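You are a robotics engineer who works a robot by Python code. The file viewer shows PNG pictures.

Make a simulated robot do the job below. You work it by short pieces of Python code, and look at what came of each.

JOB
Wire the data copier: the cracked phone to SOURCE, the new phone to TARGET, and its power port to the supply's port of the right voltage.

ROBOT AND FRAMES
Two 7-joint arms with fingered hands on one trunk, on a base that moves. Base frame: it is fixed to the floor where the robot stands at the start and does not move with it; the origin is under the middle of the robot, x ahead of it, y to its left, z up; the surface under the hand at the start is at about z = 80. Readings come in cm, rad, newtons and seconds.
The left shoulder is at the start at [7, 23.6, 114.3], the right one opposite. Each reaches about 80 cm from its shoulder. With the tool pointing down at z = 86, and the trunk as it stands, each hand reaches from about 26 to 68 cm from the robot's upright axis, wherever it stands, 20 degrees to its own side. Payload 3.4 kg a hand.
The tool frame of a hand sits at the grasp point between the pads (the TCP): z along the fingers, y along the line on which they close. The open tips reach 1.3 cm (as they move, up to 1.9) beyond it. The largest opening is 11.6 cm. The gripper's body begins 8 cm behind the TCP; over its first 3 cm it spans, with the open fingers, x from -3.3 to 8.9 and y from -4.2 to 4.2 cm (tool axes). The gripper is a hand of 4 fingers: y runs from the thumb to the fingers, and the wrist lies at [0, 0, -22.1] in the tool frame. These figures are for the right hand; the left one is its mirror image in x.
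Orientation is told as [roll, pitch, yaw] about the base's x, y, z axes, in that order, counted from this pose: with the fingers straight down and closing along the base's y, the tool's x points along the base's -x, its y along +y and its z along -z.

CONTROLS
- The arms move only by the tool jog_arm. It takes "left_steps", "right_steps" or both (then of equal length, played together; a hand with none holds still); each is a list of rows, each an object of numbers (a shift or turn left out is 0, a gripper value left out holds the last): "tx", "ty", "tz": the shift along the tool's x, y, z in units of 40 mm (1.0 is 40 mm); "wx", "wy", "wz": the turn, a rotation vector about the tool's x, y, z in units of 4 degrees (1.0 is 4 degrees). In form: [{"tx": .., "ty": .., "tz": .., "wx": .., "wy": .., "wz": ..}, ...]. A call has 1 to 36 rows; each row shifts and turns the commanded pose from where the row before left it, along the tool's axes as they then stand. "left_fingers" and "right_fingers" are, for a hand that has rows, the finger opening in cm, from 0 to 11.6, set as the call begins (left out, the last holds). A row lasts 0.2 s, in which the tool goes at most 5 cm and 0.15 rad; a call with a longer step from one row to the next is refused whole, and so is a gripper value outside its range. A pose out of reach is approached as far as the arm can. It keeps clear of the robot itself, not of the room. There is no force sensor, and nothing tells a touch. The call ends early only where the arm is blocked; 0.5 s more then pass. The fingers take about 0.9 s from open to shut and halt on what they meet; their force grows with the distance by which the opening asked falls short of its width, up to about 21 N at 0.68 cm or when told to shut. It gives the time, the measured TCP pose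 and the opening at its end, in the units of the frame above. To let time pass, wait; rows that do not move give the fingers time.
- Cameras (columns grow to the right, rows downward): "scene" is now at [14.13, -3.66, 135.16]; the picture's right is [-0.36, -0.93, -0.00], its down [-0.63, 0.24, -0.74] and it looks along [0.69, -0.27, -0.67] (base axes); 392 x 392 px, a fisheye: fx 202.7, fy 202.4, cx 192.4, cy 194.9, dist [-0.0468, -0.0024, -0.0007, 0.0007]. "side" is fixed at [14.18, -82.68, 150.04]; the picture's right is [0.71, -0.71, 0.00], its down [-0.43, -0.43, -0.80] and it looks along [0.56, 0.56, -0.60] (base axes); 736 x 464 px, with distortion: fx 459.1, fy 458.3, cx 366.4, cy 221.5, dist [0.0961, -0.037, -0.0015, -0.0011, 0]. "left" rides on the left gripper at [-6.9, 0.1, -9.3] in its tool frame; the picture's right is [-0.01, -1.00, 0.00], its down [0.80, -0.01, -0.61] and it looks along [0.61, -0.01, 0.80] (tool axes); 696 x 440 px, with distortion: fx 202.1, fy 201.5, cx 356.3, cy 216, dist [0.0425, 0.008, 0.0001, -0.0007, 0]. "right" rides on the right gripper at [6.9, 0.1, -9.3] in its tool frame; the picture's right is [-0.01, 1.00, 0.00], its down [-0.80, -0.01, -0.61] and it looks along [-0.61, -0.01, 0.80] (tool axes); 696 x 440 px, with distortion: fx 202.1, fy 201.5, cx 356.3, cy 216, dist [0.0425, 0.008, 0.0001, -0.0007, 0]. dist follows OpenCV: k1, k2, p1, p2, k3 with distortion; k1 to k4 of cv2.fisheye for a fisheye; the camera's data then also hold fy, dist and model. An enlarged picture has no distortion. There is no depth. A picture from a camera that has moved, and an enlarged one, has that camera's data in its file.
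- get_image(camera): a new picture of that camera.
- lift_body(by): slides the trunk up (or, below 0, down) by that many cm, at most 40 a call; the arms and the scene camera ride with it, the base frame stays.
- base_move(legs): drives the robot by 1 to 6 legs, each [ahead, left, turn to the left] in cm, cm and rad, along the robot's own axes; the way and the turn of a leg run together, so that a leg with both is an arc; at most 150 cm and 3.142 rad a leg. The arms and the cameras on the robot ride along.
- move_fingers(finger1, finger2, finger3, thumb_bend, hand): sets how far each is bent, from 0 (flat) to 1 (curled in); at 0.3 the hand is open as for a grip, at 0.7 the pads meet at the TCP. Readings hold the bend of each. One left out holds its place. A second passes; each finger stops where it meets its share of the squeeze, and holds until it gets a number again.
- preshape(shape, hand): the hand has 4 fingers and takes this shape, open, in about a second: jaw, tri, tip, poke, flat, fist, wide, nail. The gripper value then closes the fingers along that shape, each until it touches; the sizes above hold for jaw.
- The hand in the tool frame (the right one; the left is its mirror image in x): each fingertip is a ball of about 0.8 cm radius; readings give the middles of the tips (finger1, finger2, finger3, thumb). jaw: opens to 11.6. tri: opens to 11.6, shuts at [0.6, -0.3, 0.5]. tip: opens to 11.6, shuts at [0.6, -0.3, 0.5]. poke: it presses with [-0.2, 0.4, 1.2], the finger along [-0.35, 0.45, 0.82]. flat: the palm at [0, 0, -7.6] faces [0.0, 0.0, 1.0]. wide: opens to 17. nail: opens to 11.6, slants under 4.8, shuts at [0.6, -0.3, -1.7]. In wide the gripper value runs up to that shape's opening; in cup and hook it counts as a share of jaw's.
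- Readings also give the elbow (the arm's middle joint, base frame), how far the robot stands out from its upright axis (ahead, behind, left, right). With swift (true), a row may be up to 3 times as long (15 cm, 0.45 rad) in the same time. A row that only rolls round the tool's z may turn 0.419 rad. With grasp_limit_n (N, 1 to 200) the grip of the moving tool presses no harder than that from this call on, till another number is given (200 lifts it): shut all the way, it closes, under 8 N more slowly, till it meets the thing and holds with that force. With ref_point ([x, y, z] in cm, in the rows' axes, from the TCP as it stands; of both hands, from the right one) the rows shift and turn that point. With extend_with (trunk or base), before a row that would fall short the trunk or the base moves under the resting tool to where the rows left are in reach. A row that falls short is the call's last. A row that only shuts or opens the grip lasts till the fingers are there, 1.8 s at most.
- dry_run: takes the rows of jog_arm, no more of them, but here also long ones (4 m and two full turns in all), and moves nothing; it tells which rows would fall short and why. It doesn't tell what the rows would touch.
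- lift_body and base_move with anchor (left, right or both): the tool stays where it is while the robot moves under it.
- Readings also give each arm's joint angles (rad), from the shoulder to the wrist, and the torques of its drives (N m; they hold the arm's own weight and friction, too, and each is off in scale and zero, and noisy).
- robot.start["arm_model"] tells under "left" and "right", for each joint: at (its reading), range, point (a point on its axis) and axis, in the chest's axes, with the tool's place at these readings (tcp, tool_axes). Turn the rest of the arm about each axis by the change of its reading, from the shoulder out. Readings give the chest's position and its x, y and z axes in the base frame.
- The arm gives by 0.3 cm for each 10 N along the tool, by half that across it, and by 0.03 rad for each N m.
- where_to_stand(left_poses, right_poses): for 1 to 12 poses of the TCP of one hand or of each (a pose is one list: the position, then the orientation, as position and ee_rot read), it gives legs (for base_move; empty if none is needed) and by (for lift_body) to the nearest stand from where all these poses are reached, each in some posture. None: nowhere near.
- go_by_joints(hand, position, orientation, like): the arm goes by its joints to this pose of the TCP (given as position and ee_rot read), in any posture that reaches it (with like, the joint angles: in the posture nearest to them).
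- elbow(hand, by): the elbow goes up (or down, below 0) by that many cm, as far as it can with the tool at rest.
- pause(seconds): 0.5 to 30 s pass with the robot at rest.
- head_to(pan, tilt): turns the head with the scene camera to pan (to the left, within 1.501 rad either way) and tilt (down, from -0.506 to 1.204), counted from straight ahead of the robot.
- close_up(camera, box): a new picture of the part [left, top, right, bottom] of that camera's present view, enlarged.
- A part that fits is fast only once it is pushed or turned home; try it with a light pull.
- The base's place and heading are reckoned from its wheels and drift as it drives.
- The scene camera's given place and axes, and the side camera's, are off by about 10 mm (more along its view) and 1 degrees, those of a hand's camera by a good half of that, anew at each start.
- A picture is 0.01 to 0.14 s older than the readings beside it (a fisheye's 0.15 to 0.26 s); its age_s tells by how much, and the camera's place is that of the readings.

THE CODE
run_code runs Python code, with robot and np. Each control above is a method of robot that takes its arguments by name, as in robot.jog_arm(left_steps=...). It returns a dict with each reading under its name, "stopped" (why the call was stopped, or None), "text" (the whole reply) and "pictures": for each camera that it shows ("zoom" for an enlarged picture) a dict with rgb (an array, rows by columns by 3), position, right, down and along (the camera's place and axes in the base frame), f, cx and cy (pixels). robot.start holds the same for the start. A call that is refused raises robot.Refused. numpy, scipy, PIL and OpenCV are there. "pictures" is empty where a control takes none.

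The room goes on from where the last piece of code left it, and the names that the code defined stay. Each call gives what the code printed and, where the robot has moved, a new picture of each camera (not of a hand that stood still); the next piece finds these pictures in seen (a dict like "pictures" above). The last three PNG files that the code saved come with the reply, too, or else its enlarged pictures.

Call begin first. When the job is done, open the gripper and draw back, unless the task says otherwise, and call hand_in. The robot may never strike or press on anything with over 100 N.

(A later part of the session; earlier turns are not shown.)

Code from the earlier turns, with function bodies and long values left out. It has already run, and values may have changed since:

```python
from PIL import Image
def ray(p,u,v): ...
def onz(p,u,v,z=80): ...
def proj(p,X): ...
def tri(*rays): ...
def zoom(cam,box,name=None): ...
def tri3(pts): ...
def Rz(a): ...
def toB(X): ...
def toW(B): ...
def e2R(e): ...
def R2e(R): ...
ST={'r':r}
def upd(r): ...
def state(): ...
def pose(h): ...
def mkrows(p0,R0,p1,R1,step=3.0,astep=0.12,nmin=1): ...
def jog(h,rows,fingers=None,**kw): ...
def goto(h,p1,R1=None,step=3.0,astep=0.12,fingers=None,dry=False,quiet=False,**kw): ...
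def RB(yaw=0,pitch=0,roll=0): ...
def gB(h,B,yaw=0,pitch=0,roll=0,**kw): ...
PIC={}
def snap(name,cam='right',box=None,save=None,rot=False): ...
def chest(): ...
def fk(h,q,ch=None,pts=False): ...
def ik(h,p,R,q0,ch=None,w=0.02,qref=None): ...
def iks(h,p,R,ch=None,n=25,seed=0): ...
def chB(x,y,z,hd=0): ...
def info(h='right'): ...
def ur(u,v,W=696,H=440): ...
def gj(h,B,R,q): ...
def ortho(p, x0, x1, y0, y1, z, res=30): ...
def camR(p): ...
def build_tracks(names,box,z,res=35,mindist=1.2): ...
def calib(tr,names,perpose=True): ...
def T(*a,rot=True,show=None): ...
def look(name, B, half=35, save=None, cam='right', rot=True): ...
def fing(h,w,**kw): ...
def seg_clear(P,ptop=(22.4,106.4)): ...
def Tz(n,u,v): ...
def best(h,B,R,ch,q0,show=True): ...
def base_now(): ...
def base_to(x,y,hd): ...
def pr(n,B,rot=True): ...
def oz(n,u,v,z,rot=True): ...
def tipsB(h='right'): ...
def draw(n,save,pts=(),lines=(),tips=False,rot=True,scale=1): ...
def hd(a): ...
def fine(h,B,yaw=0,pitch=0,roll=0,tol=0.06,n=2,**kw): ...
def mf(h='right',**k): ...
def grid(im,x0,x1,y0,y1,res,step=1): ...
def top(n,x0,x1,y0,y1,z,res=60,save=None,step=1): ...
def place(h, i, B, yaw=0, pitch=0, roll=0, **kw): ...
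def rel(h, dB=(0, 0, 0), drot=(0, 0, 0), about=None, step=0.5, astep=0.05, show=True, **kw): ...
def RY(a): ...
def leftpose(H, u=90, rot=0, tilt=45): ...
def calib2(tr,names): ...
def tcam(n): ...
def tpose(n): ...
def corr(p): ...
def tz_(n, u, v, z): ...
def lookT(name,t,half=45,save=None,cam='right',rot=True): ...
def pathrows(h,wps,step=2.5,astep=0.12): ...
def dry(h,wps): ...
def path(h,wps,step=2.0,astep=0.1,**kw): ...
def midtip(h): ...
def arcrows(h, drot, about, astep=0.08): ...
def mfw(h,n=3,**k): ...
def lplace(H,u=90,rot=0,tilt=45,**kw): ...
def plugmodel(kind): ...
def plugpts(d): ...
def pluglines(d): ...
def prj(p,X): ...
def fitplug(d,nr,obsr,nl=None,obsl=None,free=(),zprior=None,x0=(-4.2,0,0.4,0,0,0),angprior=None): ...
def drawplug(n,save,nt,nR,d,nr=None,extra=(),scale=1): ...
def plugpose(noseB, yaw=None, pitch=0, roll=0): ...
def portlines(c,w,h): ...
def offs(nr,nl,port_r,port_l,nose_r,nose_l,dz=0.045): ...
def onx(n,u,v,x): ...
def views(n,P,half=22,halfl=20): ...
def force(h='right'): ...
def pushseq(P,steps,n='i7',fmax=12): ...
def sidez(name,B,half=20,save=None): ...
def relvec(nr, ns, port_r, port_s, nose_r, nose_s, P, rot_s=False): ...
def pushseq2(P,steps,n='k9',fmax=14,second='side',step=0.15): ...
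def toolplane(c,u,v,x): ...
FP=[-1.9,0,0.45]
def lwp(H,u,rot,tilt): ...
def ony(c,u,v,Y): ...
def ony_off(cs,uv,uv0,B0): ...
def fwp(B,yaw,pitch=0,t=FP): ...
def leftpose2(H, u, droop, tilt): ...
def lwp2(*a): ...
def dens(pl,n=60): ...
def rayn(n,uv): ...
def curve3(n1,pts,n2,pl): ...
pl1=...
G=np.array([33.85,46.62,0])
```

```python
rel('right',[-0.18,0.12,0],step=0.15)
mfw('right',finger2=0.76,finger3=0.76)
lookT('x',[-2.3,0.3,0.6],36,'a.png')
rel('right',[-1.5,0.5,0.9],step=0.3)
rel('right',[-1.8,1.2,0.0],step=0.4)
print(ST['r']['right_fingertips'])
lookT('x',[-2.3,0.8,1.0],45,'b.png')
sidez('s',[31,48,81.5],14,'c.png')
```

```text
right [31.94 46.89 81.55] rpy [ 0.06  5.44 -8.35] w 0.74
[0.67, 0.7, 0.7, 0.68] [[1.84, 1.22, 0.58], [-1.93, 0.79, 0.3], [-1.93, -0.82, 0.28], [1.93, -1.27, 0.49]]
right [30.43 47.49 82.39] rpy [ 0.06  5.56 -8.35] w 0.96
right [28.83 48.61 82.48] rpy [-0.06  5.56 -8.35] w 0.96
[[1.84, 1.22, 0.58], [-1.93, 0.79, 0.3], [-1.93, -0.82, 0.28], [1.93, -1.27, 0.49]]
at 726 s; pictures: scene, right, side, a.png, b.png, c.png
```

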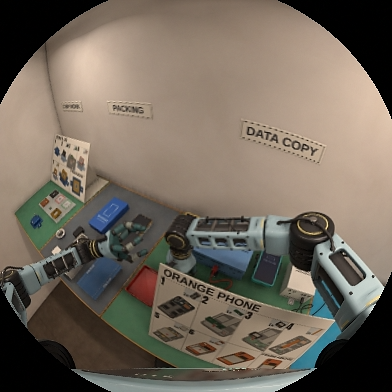

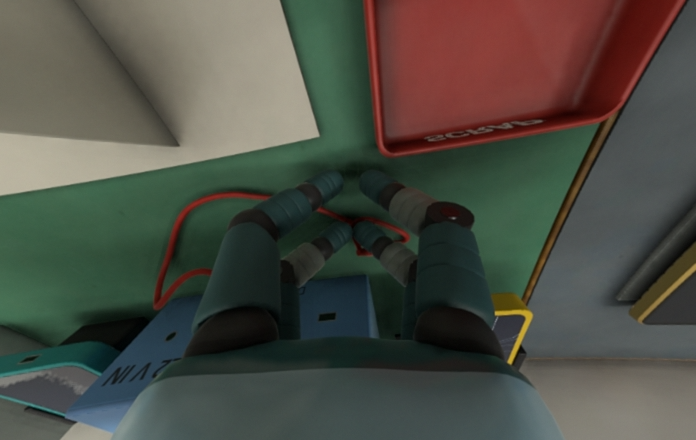

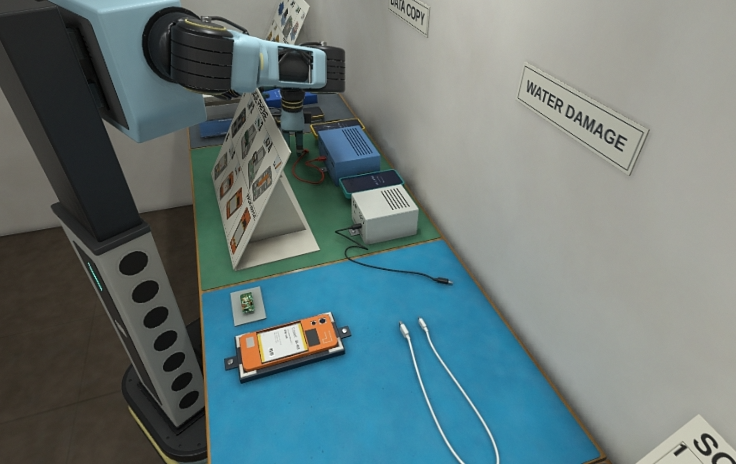

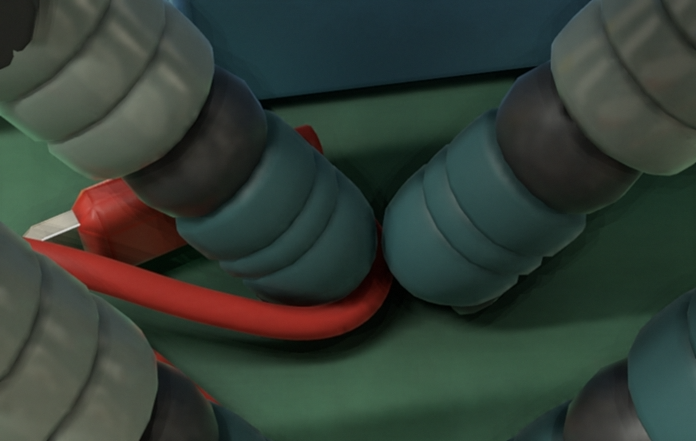

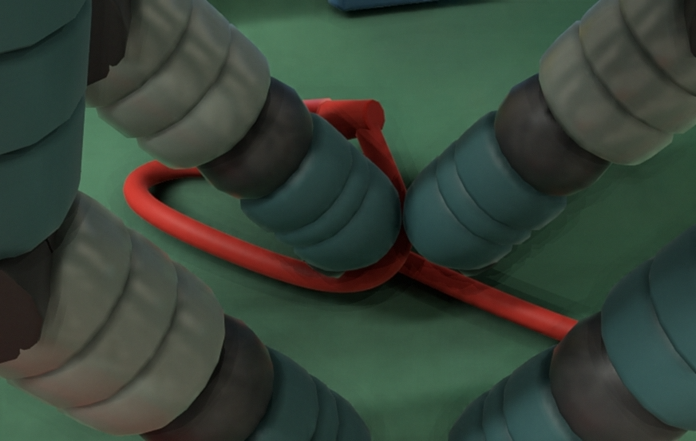

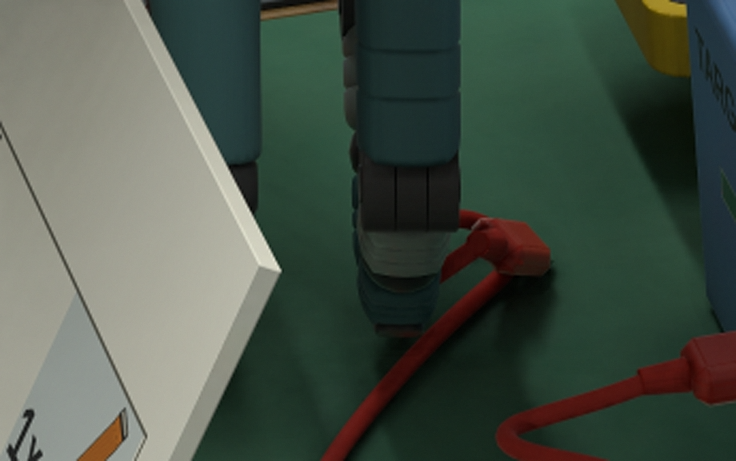

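```python
path('right',[fwp([31.5,50.5,85],-5,4),fwp([33,52.5,90.5],0,2)],step=0.8,astep=0.06)
upd(robot.pause(seconds=1.0))
print(ST['r']['right_fingertips'])
lookT('h',[-2.5,0.5,2],50,'a.png')
sidez('s',[33,52.5,87.5],18,'c.png')
```

```text
right [31.04 52.52 91.02] rpy [0.4  2.18 0.3 ] | []
q [1.424, -0.028, -1.749, 1.143, 1.546, -1.339, 0.106] elbow [ 32.48  22.6  120.22] chest [ -6.75  24.07 124.53] clear [13.5 15.5]
[[1.84, 1.22, 0.58], [-1.93, 0.79, 0.3], [-1.93, -0.82, 0.28], [1.93, -1.27, 0.49]]
at 730 s; pictures: scene, right, side, a.png, c.png
```

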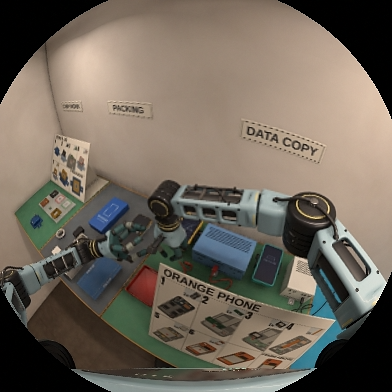

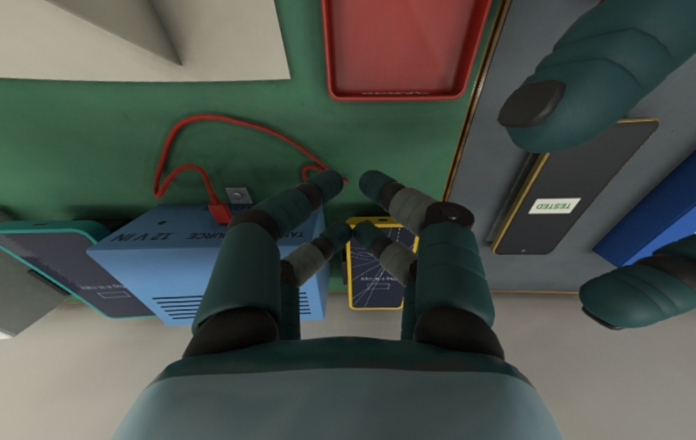

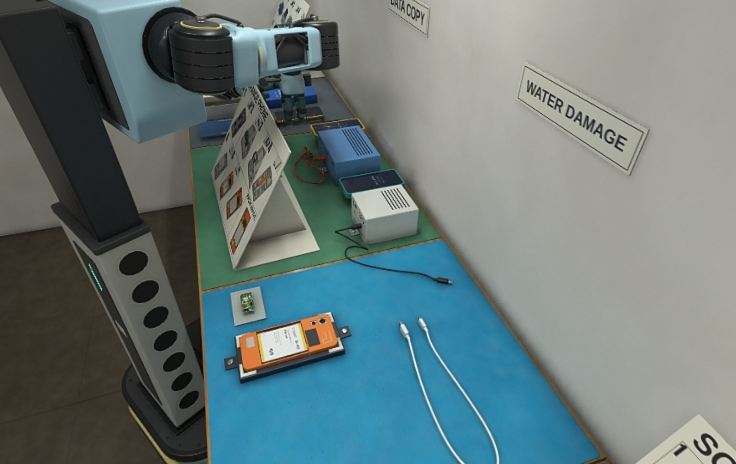

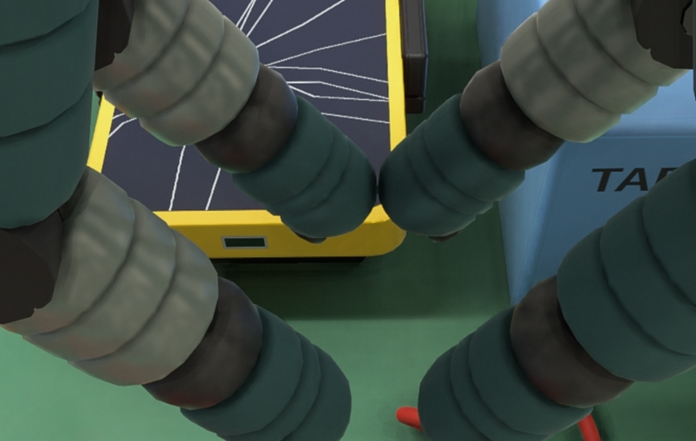

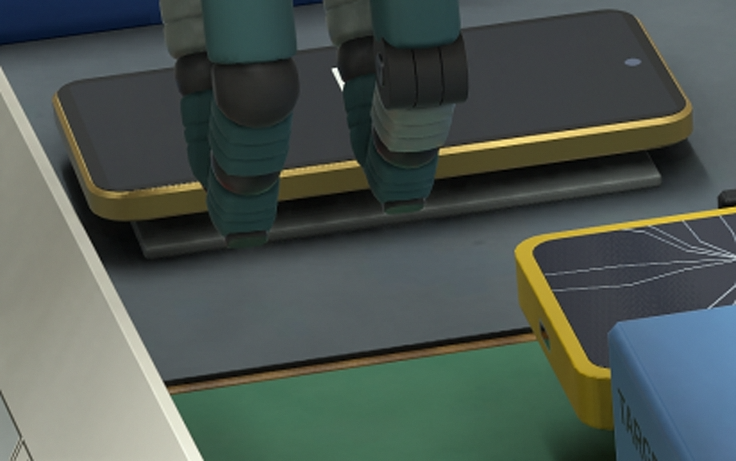

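```python
path('right',[fwp([33.5,48.5,90.5],10,2),fwp([32.5,46.5,90],70,0)],step=1.2,astep=0.1)
mf('right',finger1=0.45,finger2=0.5,finger3=0.5,thumb_bend=0.45)
path('left',[lwp2([27,64,101],45,60,14),lwp2([28,65,100],60,25,14),lwp([30,66,97],80,-80,20),lwp([30,66,95],85,-45,25),lwp([30,66,93],90,0,30)],step=2.0,astep=0.1)
look('e1',[32,49,80.5],45,'a.png')
top('e1',26,37,42,55,80.5,res=60,save='b.png')
look('e1l',[32,49,80.5],30,'c.png',cam='left')
```

```text
right [31.88 44.56 90.64] rpy [-0.23  0.46 69.74] | []
q [1.47, 0.25, -1.824, 1.55, 1.473, -1.299, -0.962] elbow [ 36.05  15.91 121.29] chest [ -6.73  23.99 124.93] clear [12.7 16.9]
[0.6, 0.65, 0.65, 0.6] [[1.95, 2.13, 0.69], [-1.91, 1.57, 0.39], [-1.94, -1.54, 0.32], [1.96, -2.62, 0.56]]
left [30.   67.79 92.57] rpy [ 0.06 29.91 89.74] | []
q [1.386, 0.653, -1.67, 0.997, -1.059, 1.421, -0.262] elbow [  1.22  71.57 119.6 ] chest [ -6.6   23.99 124.3 ] clear [28.3 31.5]
at 742 s; pictures: scene, right, left, side, a.png, b.png, c.png
```

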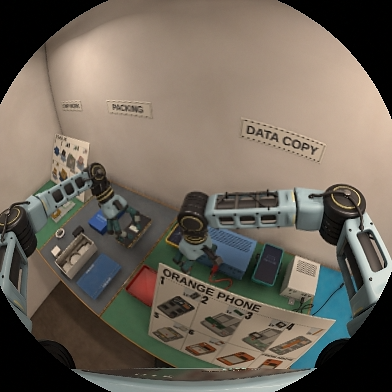

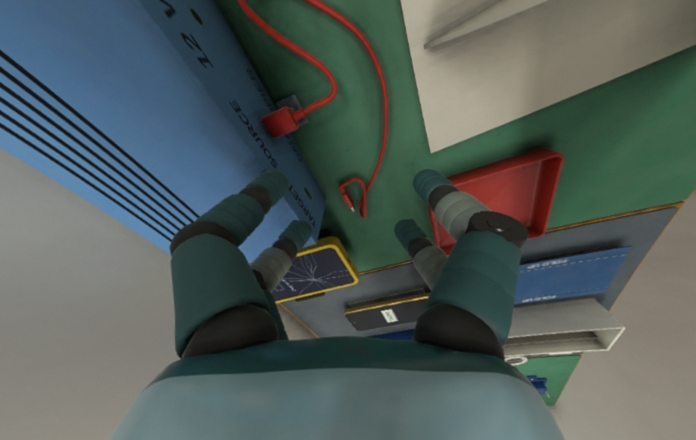

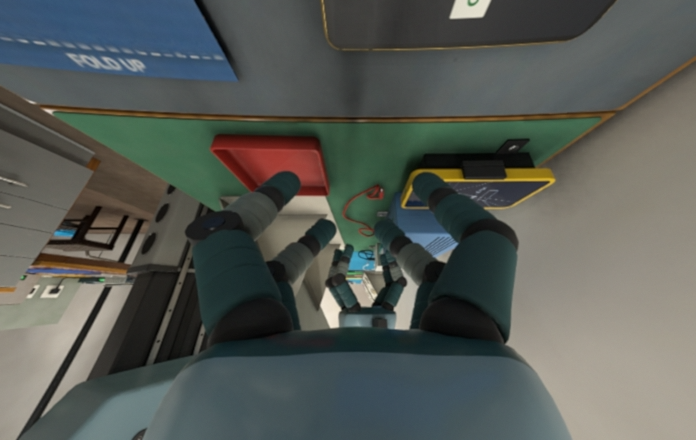

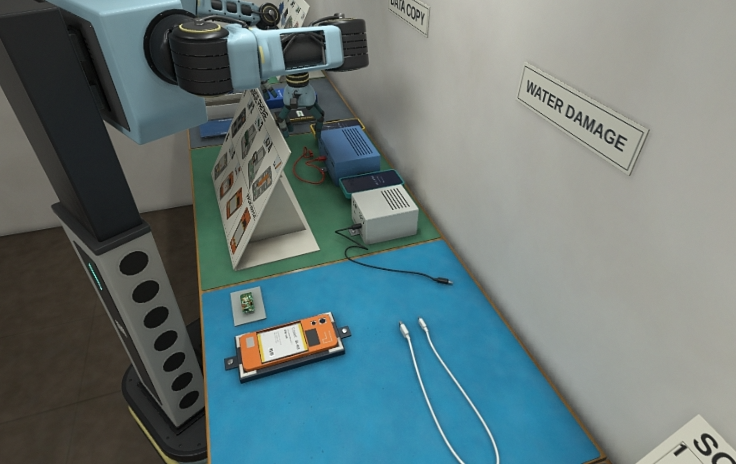

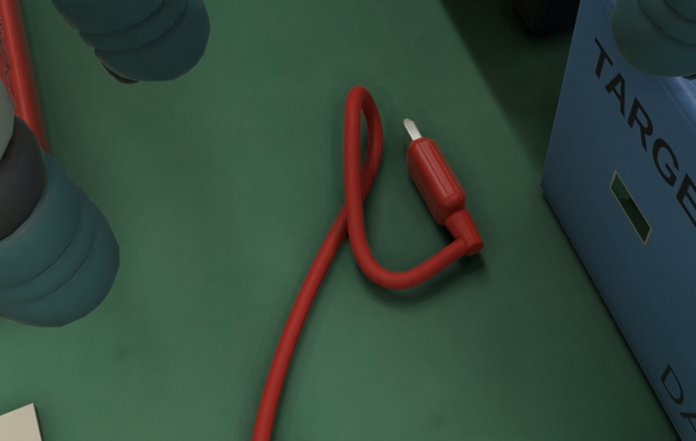

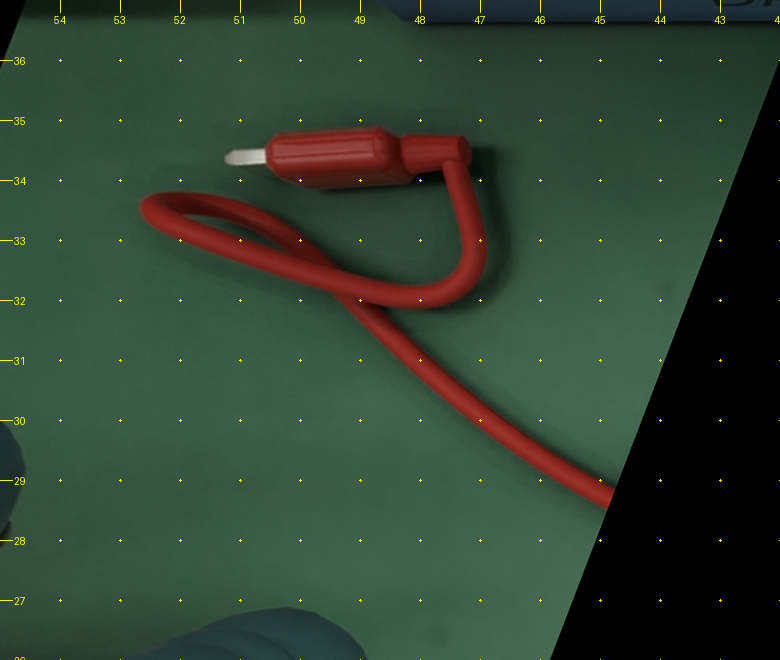

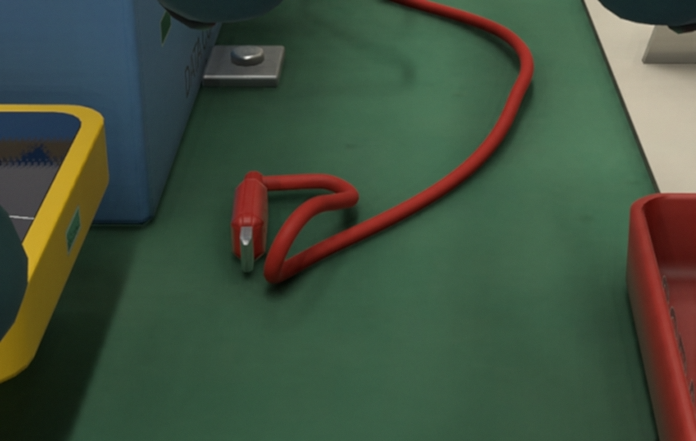

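```python
fing('right',0.8)
G=np.array([32.95,46.9,0])
path('right',[fwp([33,47,89],30,8),fwp(G+[0,0,85],-3,15)],step=1.2,astep=0.08)
place('right',FP,G+[0,0,82.1],-3,15,n=1,step=0.6)
lookT('x',[-2.3,0.5,1.0],40,'a.png')
look('e1l',[32.5,49,81],22,'c.png',cam='left')
```

```text
tip w 2.56 bend [0.57, 0.63, 0.63, 0.6] tips [[1.9, 2.67, 0.47], [-1.93, 1.79, 0.53], [-1.94, -1.64, 0.51], [1.85, -2.36, 0.48]]
right [31.23 47.37 85.84] rpy [ 0.06 15.13 -2.51] | []
q [1.306, 0.15, -1.761, 1.187, 1.679, -1.255, -0.026] elbow [ 34.16  17.78 117.04] chest [ -6.54  24.06 124.69] clear [15.5 13.9]
right at [31.23 46.95 82.99] err [-0.   -0.04 -0.04] ang [ 0.27 -0.23 -0.1 ] None
at 749 s; pictures: scene, right, side, a.png, c.png
```

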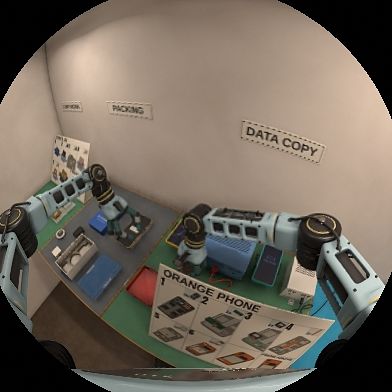

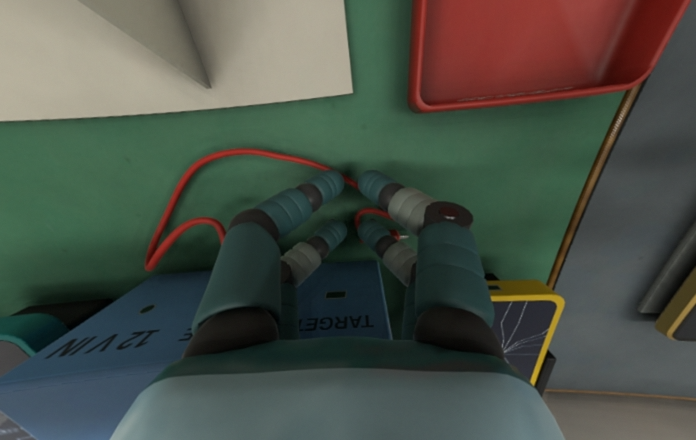

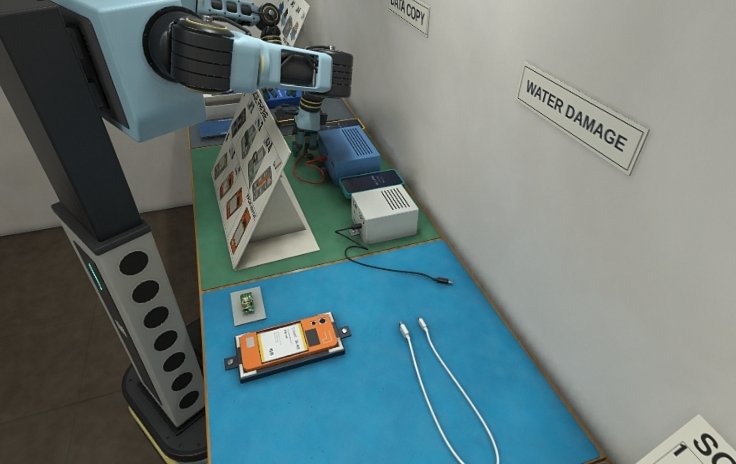

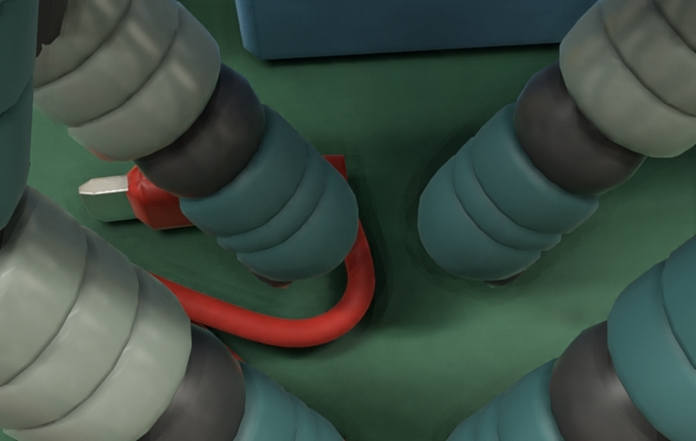

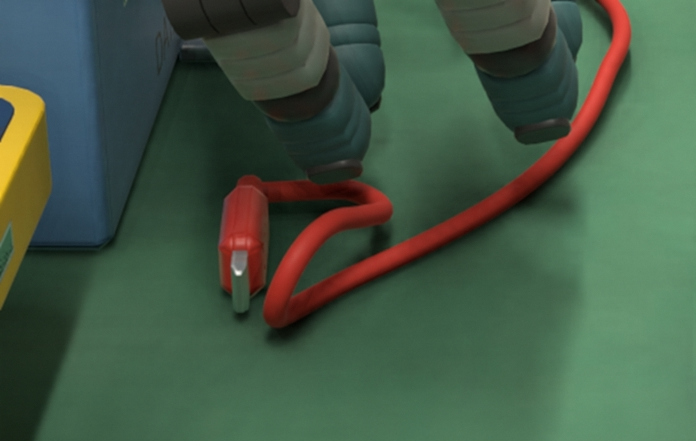

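```python
place('right',FP,[32.85,47.05,80.98],-3,15,n=0,step=0.25)
fing('right',0,grasp_limit_n=6)
print(tipsB('right'))
ims=[look('x',[32,49.5,81],30,cam='left')['rgb'][::-1,::-1][::2,::2]]
for i in range(3):
    rel('right',[-1.45,0,0.08 if i==0 else 0],step=0.3)
    ims.append(look('x',[32,49.5,81],30,cam='left')['rgb'][::-1,::-1][::2,::2])
Image.fromarray(np.vstack([np.hstack(ims[:2]),np.hstack(ims[2:])])).save('c.png')
lookT('x',[-2.3,1.0,1.0],45,'a.png')
print(tipsB('right'))
```

```text
right at [30.99 47.19 81.93] err [-0.14  0.05  0.02] ang [-0.33 -0.03 -0.05] None
tip w 0.01 bend [0.7, 0.7, 0.7, 0.7] tips [[1.88, 0.74, 0.6], [-1.94, 0.75, 0.55], [-1.87, -0.69, 0.74], [1.84, -0.55, 0.6]]
[[29.21 47.94 82.13]
 [32.91 47.74 81.2 ]
 [32.71 46.31 81.04]
 [29.17 46.65 82.12]]
right [29.51 47.15 82.06] rpy [-0.23 14.78 -3.19] w 0.01
right [28.15 47.14 82.03] rpy [-0.23 14.78 -3.25] w 0.01
right [26.66 47.08 81.97] rpy [-0.23 14.84 -3.14] w 0.01
[[24.77 47.88 81.85]
 [28.34 47.6  80.91]
 [28.37 46.39 80.89]
 [24.66 46.75 81.83]]
at 760 s; pictures: scene, right, side, c.png, a.png
```

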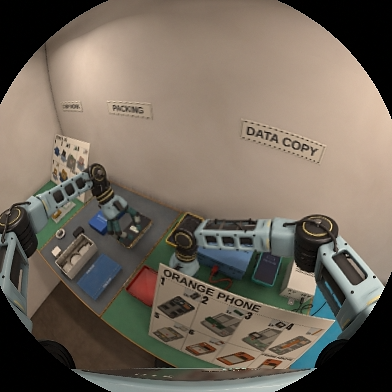

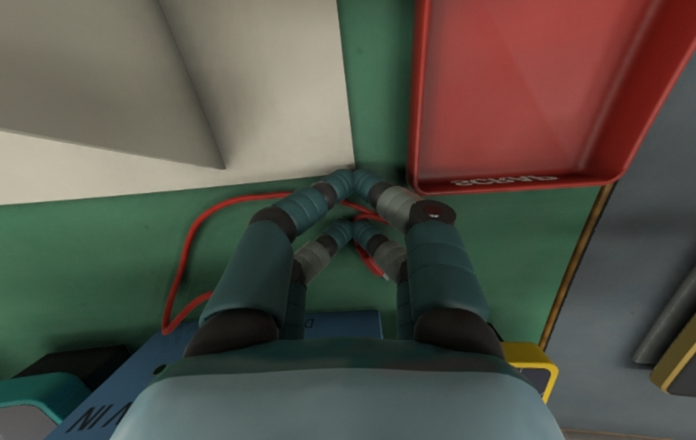

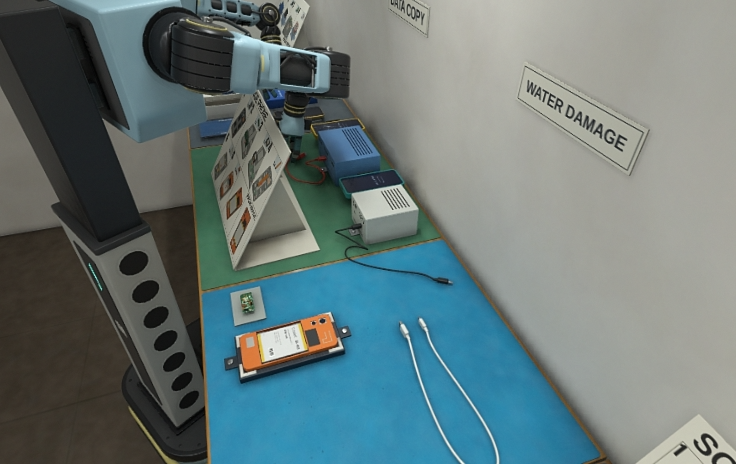

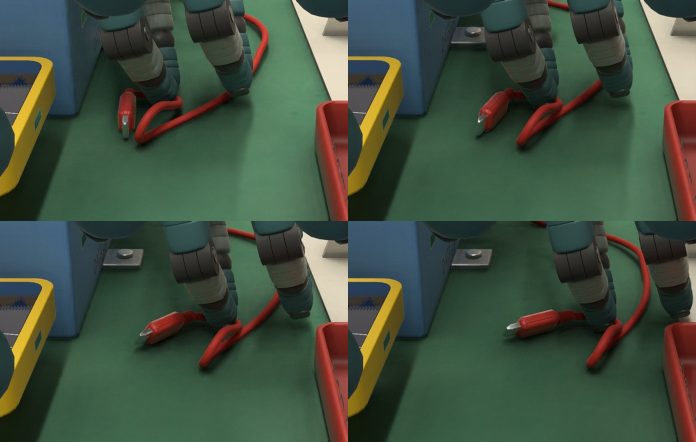

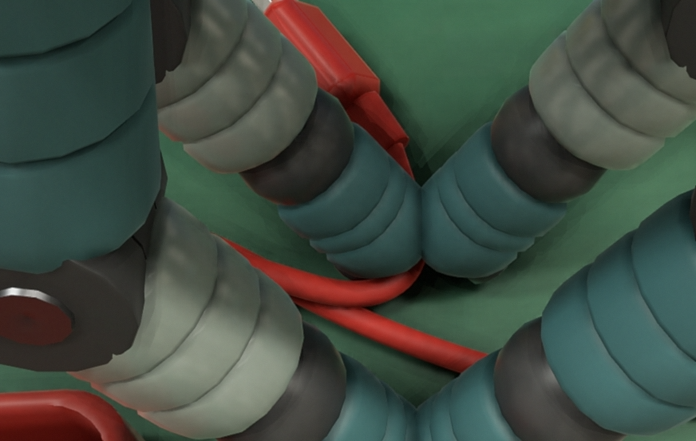

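```python
fing('right',0.9)
rel('right',[0.3,0,3.5],step=0.5)
fing('right',2.0)
path('right',[fwp([30.5,47.5,86],20,8),fwp([31.2,47.8,84.5],36,6)],step=1.0,astep=0.08)
look('e2',[31.8,48.3,80.6],40,'a.png')
top('e2',27,36,44,53,80.9,res=70,save='b.png')
look('e2l',[31.8,48.3,80.6],18,'c.png',cam='left')
```

```text
tip w 0.87 bend [0.67, 0.67, 0.67, 0.68] tips [[1.92, 1.3, 0.48], [-1.85, 1.31, 0.38], [-1.9, -1.27, 0.4], [1.93, -1.21, 0.52]]
right [26.87 46.89 85.55] rpy [-0.23 14.84 -3.14] w 0.87
tip w 2.02 bend [0.63, 0.63, 0.64, 0.63] tips [[1.95, 1.82, 0.51], [-1.92, 1.78, 0.44], [-1.9, -1.73, 0.45], [1.92, -1.75, 0.52]]
right [29.75 46.92 85.02] rpy [-0.29  6.25 36.05] | []
q [1.354, 0.08, -1.852, 1.279, 1.538, -1.278, -0.482] elbow [ 33.51  19.67 117.83] chest [ -6.66  24.07 124.49] clear [10.9 14.2]
at 768 s; pictures: scene, right, side, a.png, b.png, c.png
```

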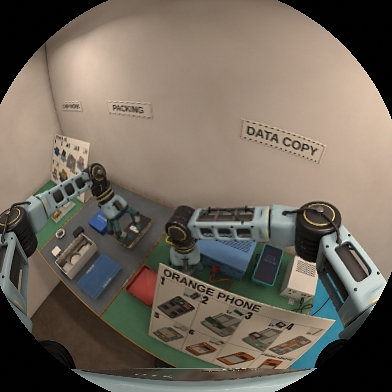

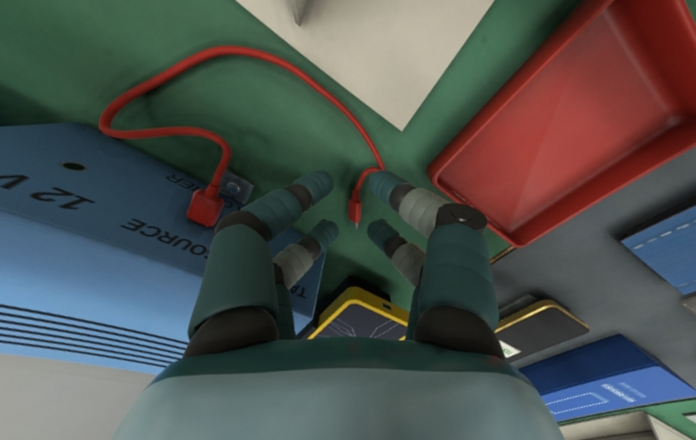

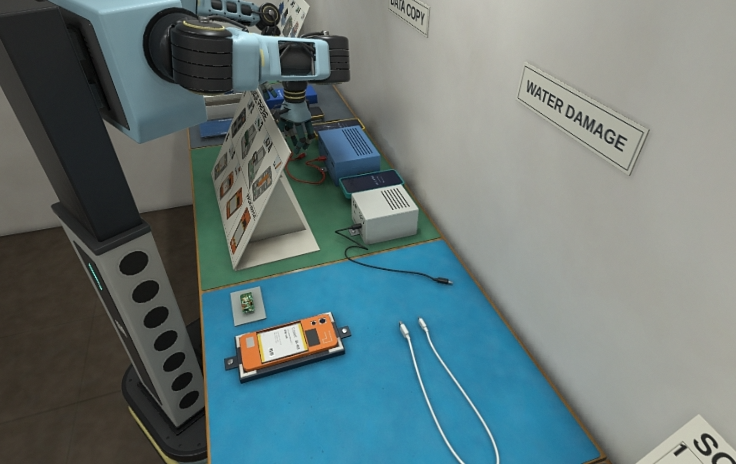

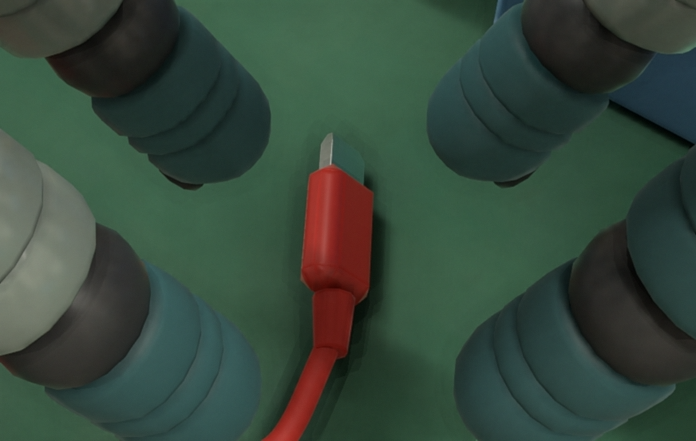

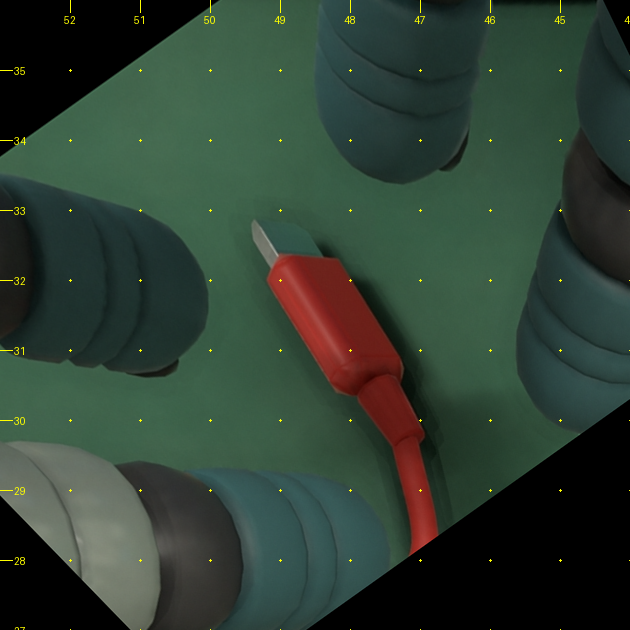

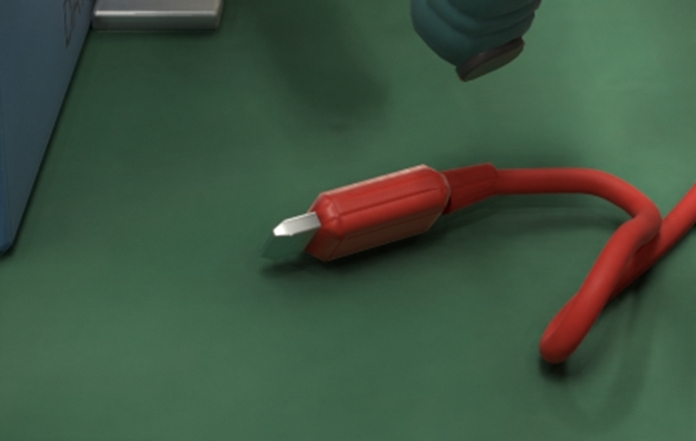

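```python
G=np.array([31.35,48.08,0])
place('right',FP,G+[0,0,82.6],33,14,n=1,step=0.6)
place('right',FP,G+[0,0,80.92],33,14,n=0,step=0.3)
print(tipsB('right'),force())
lookT('x',[-2.3,0,0.6],32,'a.png')
fing('right',0,grasp_limit_n=10)
print(tipsB('right'))
lookT('x',[-2.3,0,0.6],32,'b.png')
look('e2l',[31.8,48.3,80.8],18,'c.png',cam='left')
```

```text
right at [29.98 47.2  83.41] err [ 0.08  0.07 -0.09] ang [-0.25 -0.12 -0.14] None
right at [29.91 47.08 81.94] err [ 0.01 -0.06  0.12] ang [ 0.01 -0.02 -0.1 ] None
[[27.23 47.51 81.92]
 [30.41 49.53 81.05]
 [32.28 46.53 81.03]
 [29.19 44.53 81.9 ]] [-0.74 -0.71]
tip w 0.14 bend [0.71, 0.7, 0.7, 0.72] tips [[1.88, 0.6, 0.4], [-1.9, 0.92, 0.36], [-1.88, -0.7, 0.43], [1.91, -0.47, 0.4]]
[[27.99 46.58 81.89]
 [30.91 48.84 81.02]
 [31.76 47.46 80.96]
 [28.55 45.66 81.9 ]]
at 773 s; pictures: scene, right, side, a.png, b.png, c.png
```

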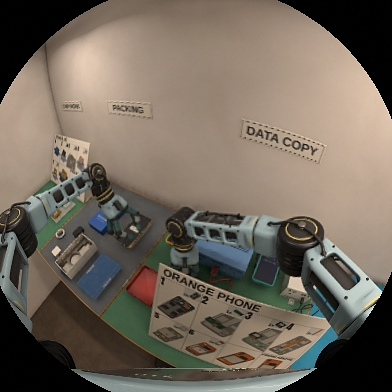

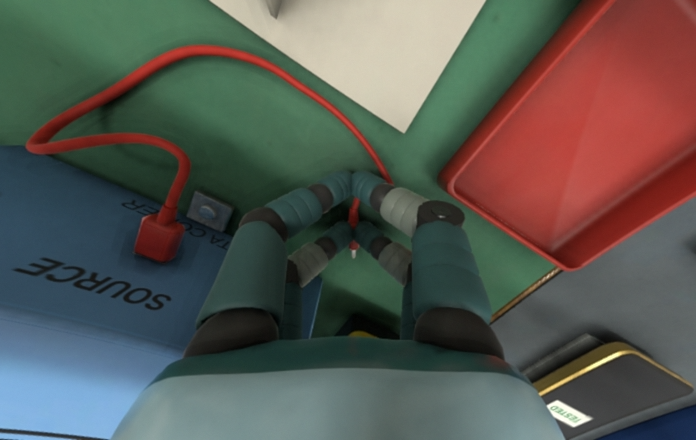

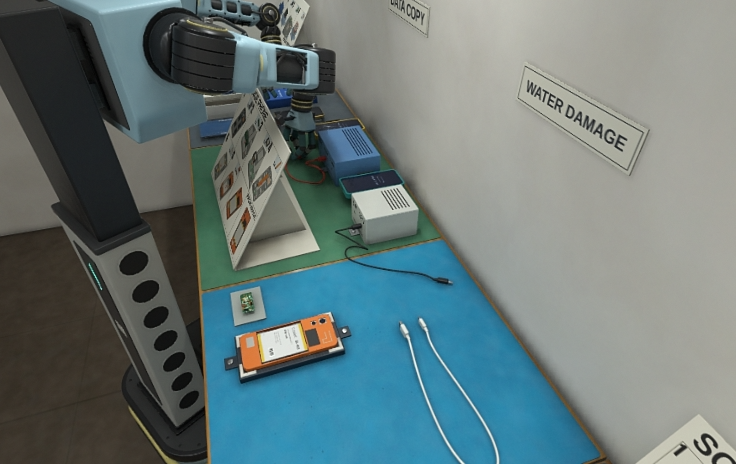

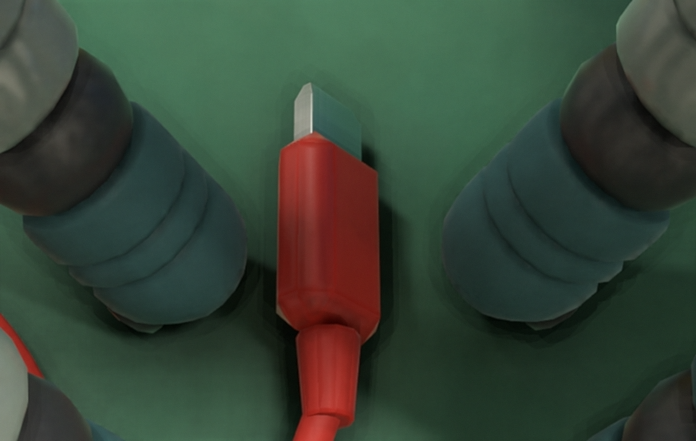

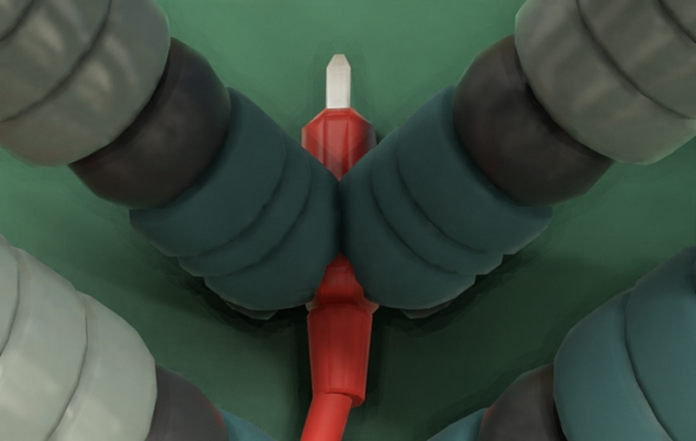

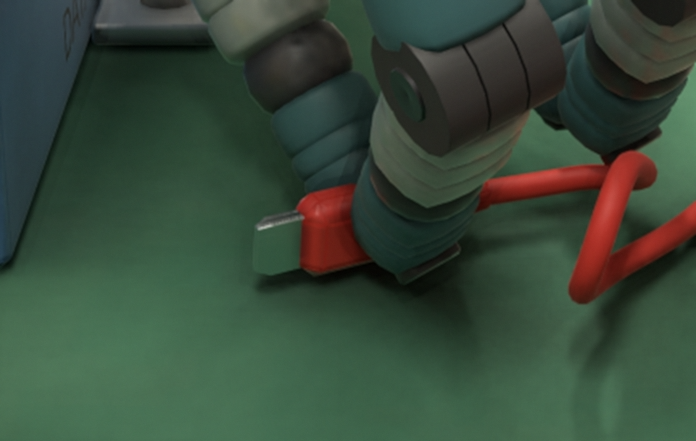

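```python
w=[fwp([30.4,49.8,81.15],58,14),fwp([29.9,51.8,81.15],85,14)]
dry('right',w)
path('right',w,step=0.5,astep=0.05)
print(tipsB('right'))
look('e2l',[29.5,51,80.8],34,'b.png',cam='left')
rel('right',[0,0,-0.15],step=0.15)
fing('right',1.1)
lookT('x',[-2.3,0,0.6],36,'a.png')
look('e2l',[29.5,51,80.8],34,'c.png',cam='left')
```

```text
every row is in reach
right [29.79 50.16 82.04] rpy [-0.23 13.92 85.21] | []
q [1.222, -0.312, -1.885, 0.653, 1.525, -1.428, -1.532] elbow [ 25.97  27.2  115.32] chest [ -6.6   24.21 124.74] clear [7.8 9.9]
[[28.95 48.27 82.18]
 [29.25 51.96 81.33]
 [30.5  51.87 81.36]
 [30.1  48.18 82.11]]
right [29.72 50.1  81.85] rpy [-0.11 13.98 85.21] w 0.09
tip w 1.06 bend [0.67, 0.66, 0.67, 0.66] tips [[1.9, 1.26, 0.42], [-1.91, 1.28, 0.41], [-1.86, -1.27, 0.49], [1.93, -1.32, 0.44]]
at 780 s; pictures: scene, right, side, b.png, a.png, c.png
```

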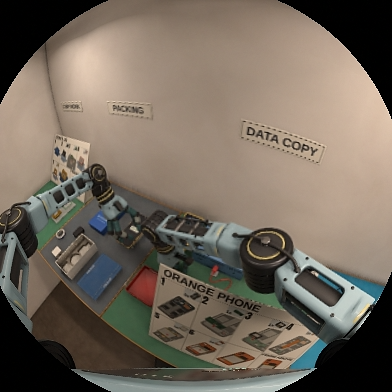

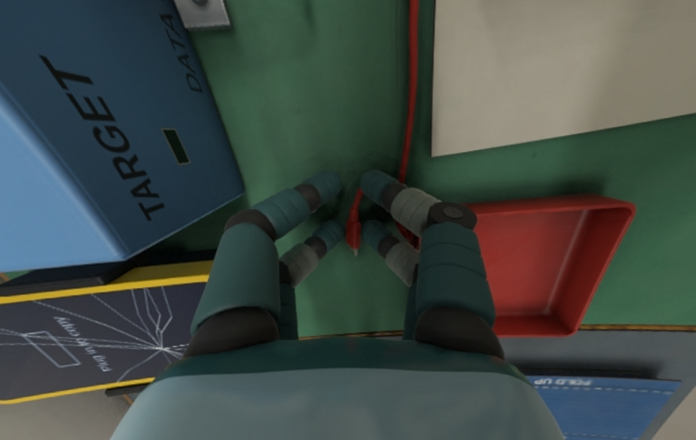

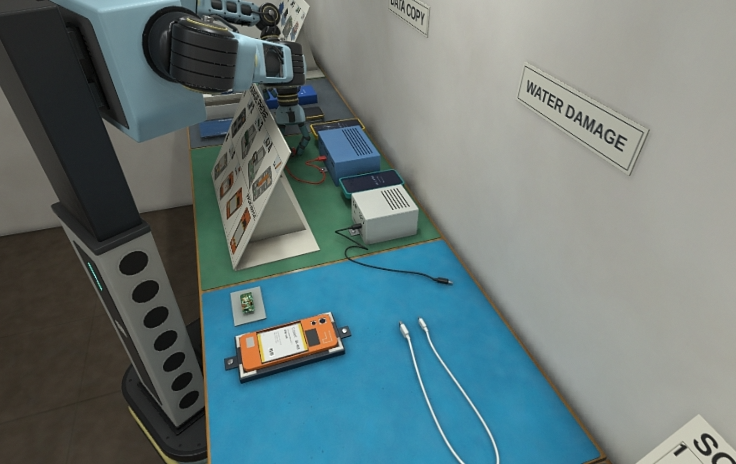

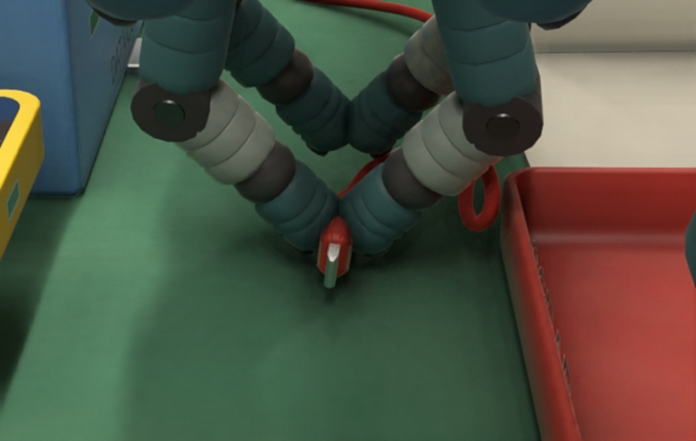

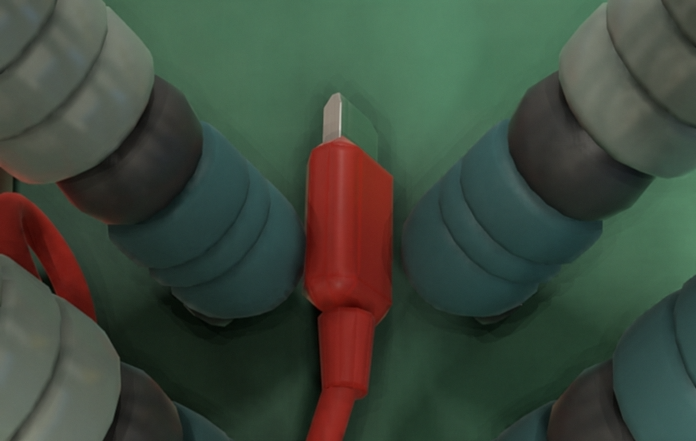

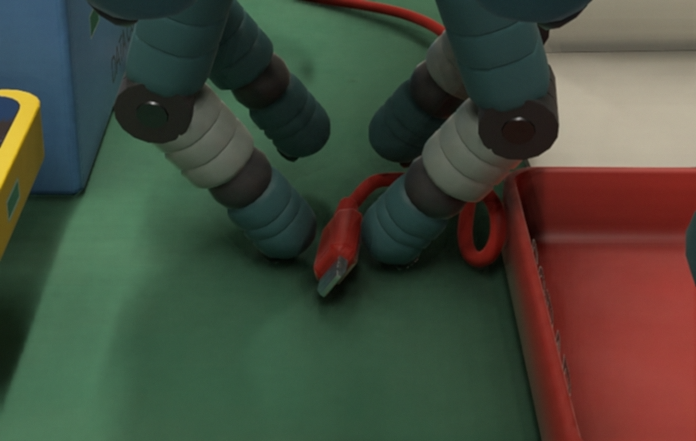

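```python
fing('right',1.7)
upd(robot.pause(seconds=1.0))
lookT('x',[-2.3,0,0.6],36,'a.png')
look('e2l',[29.5,52,80.8],20,'c.png',cam='left')
```

```text
tip w 1.85 bend [0.64, 0.63, 0.63, 0.64] tips [[1.87, 1.63, 0.59], [-1.89, 1.85, 0.51], [-1.82, -1.89, 0.52], [1.89, -1.55, 0.5]]
at 782 s; pictures: scene, right, side, a.png, c.png
```

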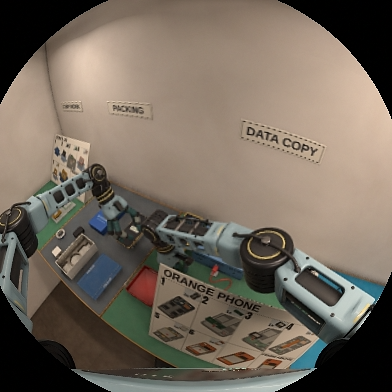

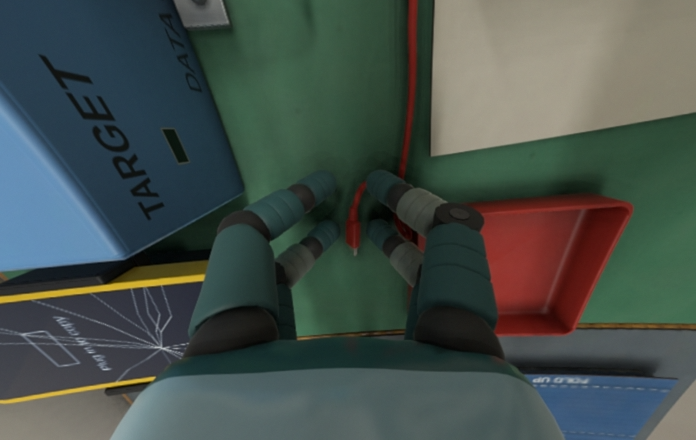

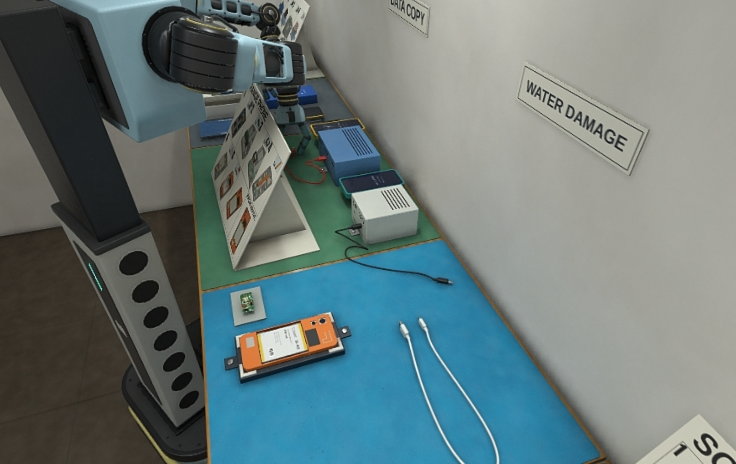

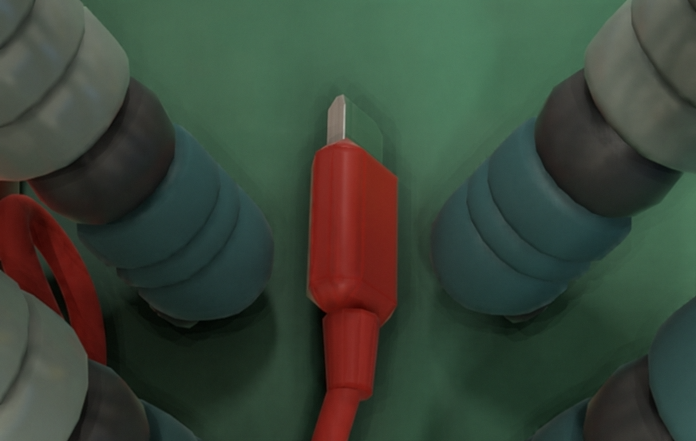

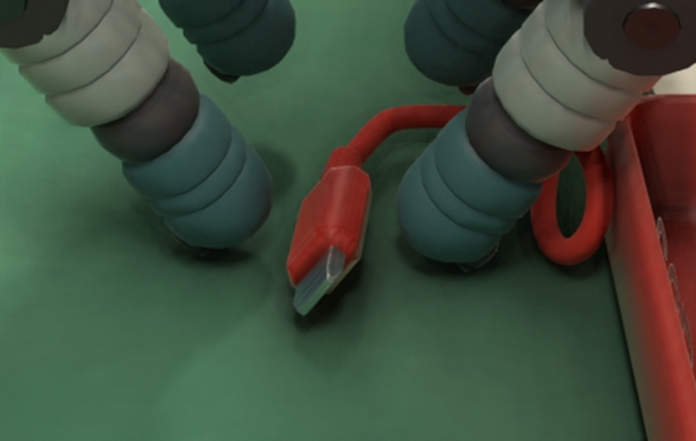

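```python
print('ridge front',oz('x',338,150,81.1),'ridge rear',oz('x',332,275,81.1),'nose',oz('x',340,97,80.9))
rel('right',[0.2,-0.3,3.0],step=0.6)
path('right',[fwp([31,47,89],85,4),fwp([31,40,92],88,0)],step=1.5)
mfw('left',thumb_bend=0.45,finger1=0.8,finger2=0.64,finger3=0.64)
mfw('left',finger1=1.0)
mfw('left',thumb_bend=0.7)
mfw('left',thumb_bend=0.92)
lplace([30.0,56,88],85,0,16,step=2.0)
lplace([30.0,52.6,83.5],85,0,16,step=1.0)
info('left')
look('e3',[30,52,81],26,'a.png')
look('e3l',[30,52,81],36,'b.png',cam='left')
```

```text
ridge front [29.72 53.01 81.1 ] ridge rear [29.49 51.4  81.1 ] nose [29.83 53.88 80.9 ]
right [29.94 49.72 84.87] rpy [-0.29 13.87 85.1 ] w 1.73
right [30.91 38.11 92.28] rpy [ 0.29 -0.17 88.31] | []
q [1.557, 0.487, -1.866, 1.883, 1.463, -1.281, -1.199] elbow [ 37.89   9.46 123.23] chest [ -6.69  23.95 124.46] clear [12.7 17.6]
[0.8, 0.64, 0.64, 0.45] [[-1.87, -0.71, -0.85], [1.91, 1.73, 0.5], [1.89, -1.69, 0.5], [-1.87, -4.39, 0.46]]
[1.0, 0.64, 0.64, 0.45] [[-1.88, -2.11, -4.08], [1.91, 1.73, 0.5], [1.89, -1.69, 0.5], [-1.87, -4.39, 0.46]]
[1.0, 0.64, 0.64, 0.7] [[-1.96, -2.02, -4.2], [1.91, 1.73, 0.5], [1.89, -1.69, 0.5], [-1.89, -0.88, 0.51]]
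[0.99, 0.64, 0.64, 0.91] [[-1.95, -1.61, -4.1], [1.91, 1.73, 0.5], [1.89, -1.69, 0.5], [-1.94, 1.04, -0.96]]
left mid [30.05 55.91 87.99]
left mid [30.07 52.59 83.42]
q [1.34, 0.501, -1.869, 1.356, -1.393, 1.054, 0.187] elbow [  4.59  69.05 118.32] chest [ -6.61  23.88 124.49] clear [14.2 28.1]
at 801 s; pictures: scene, right, left, side, a.png, b.png
```

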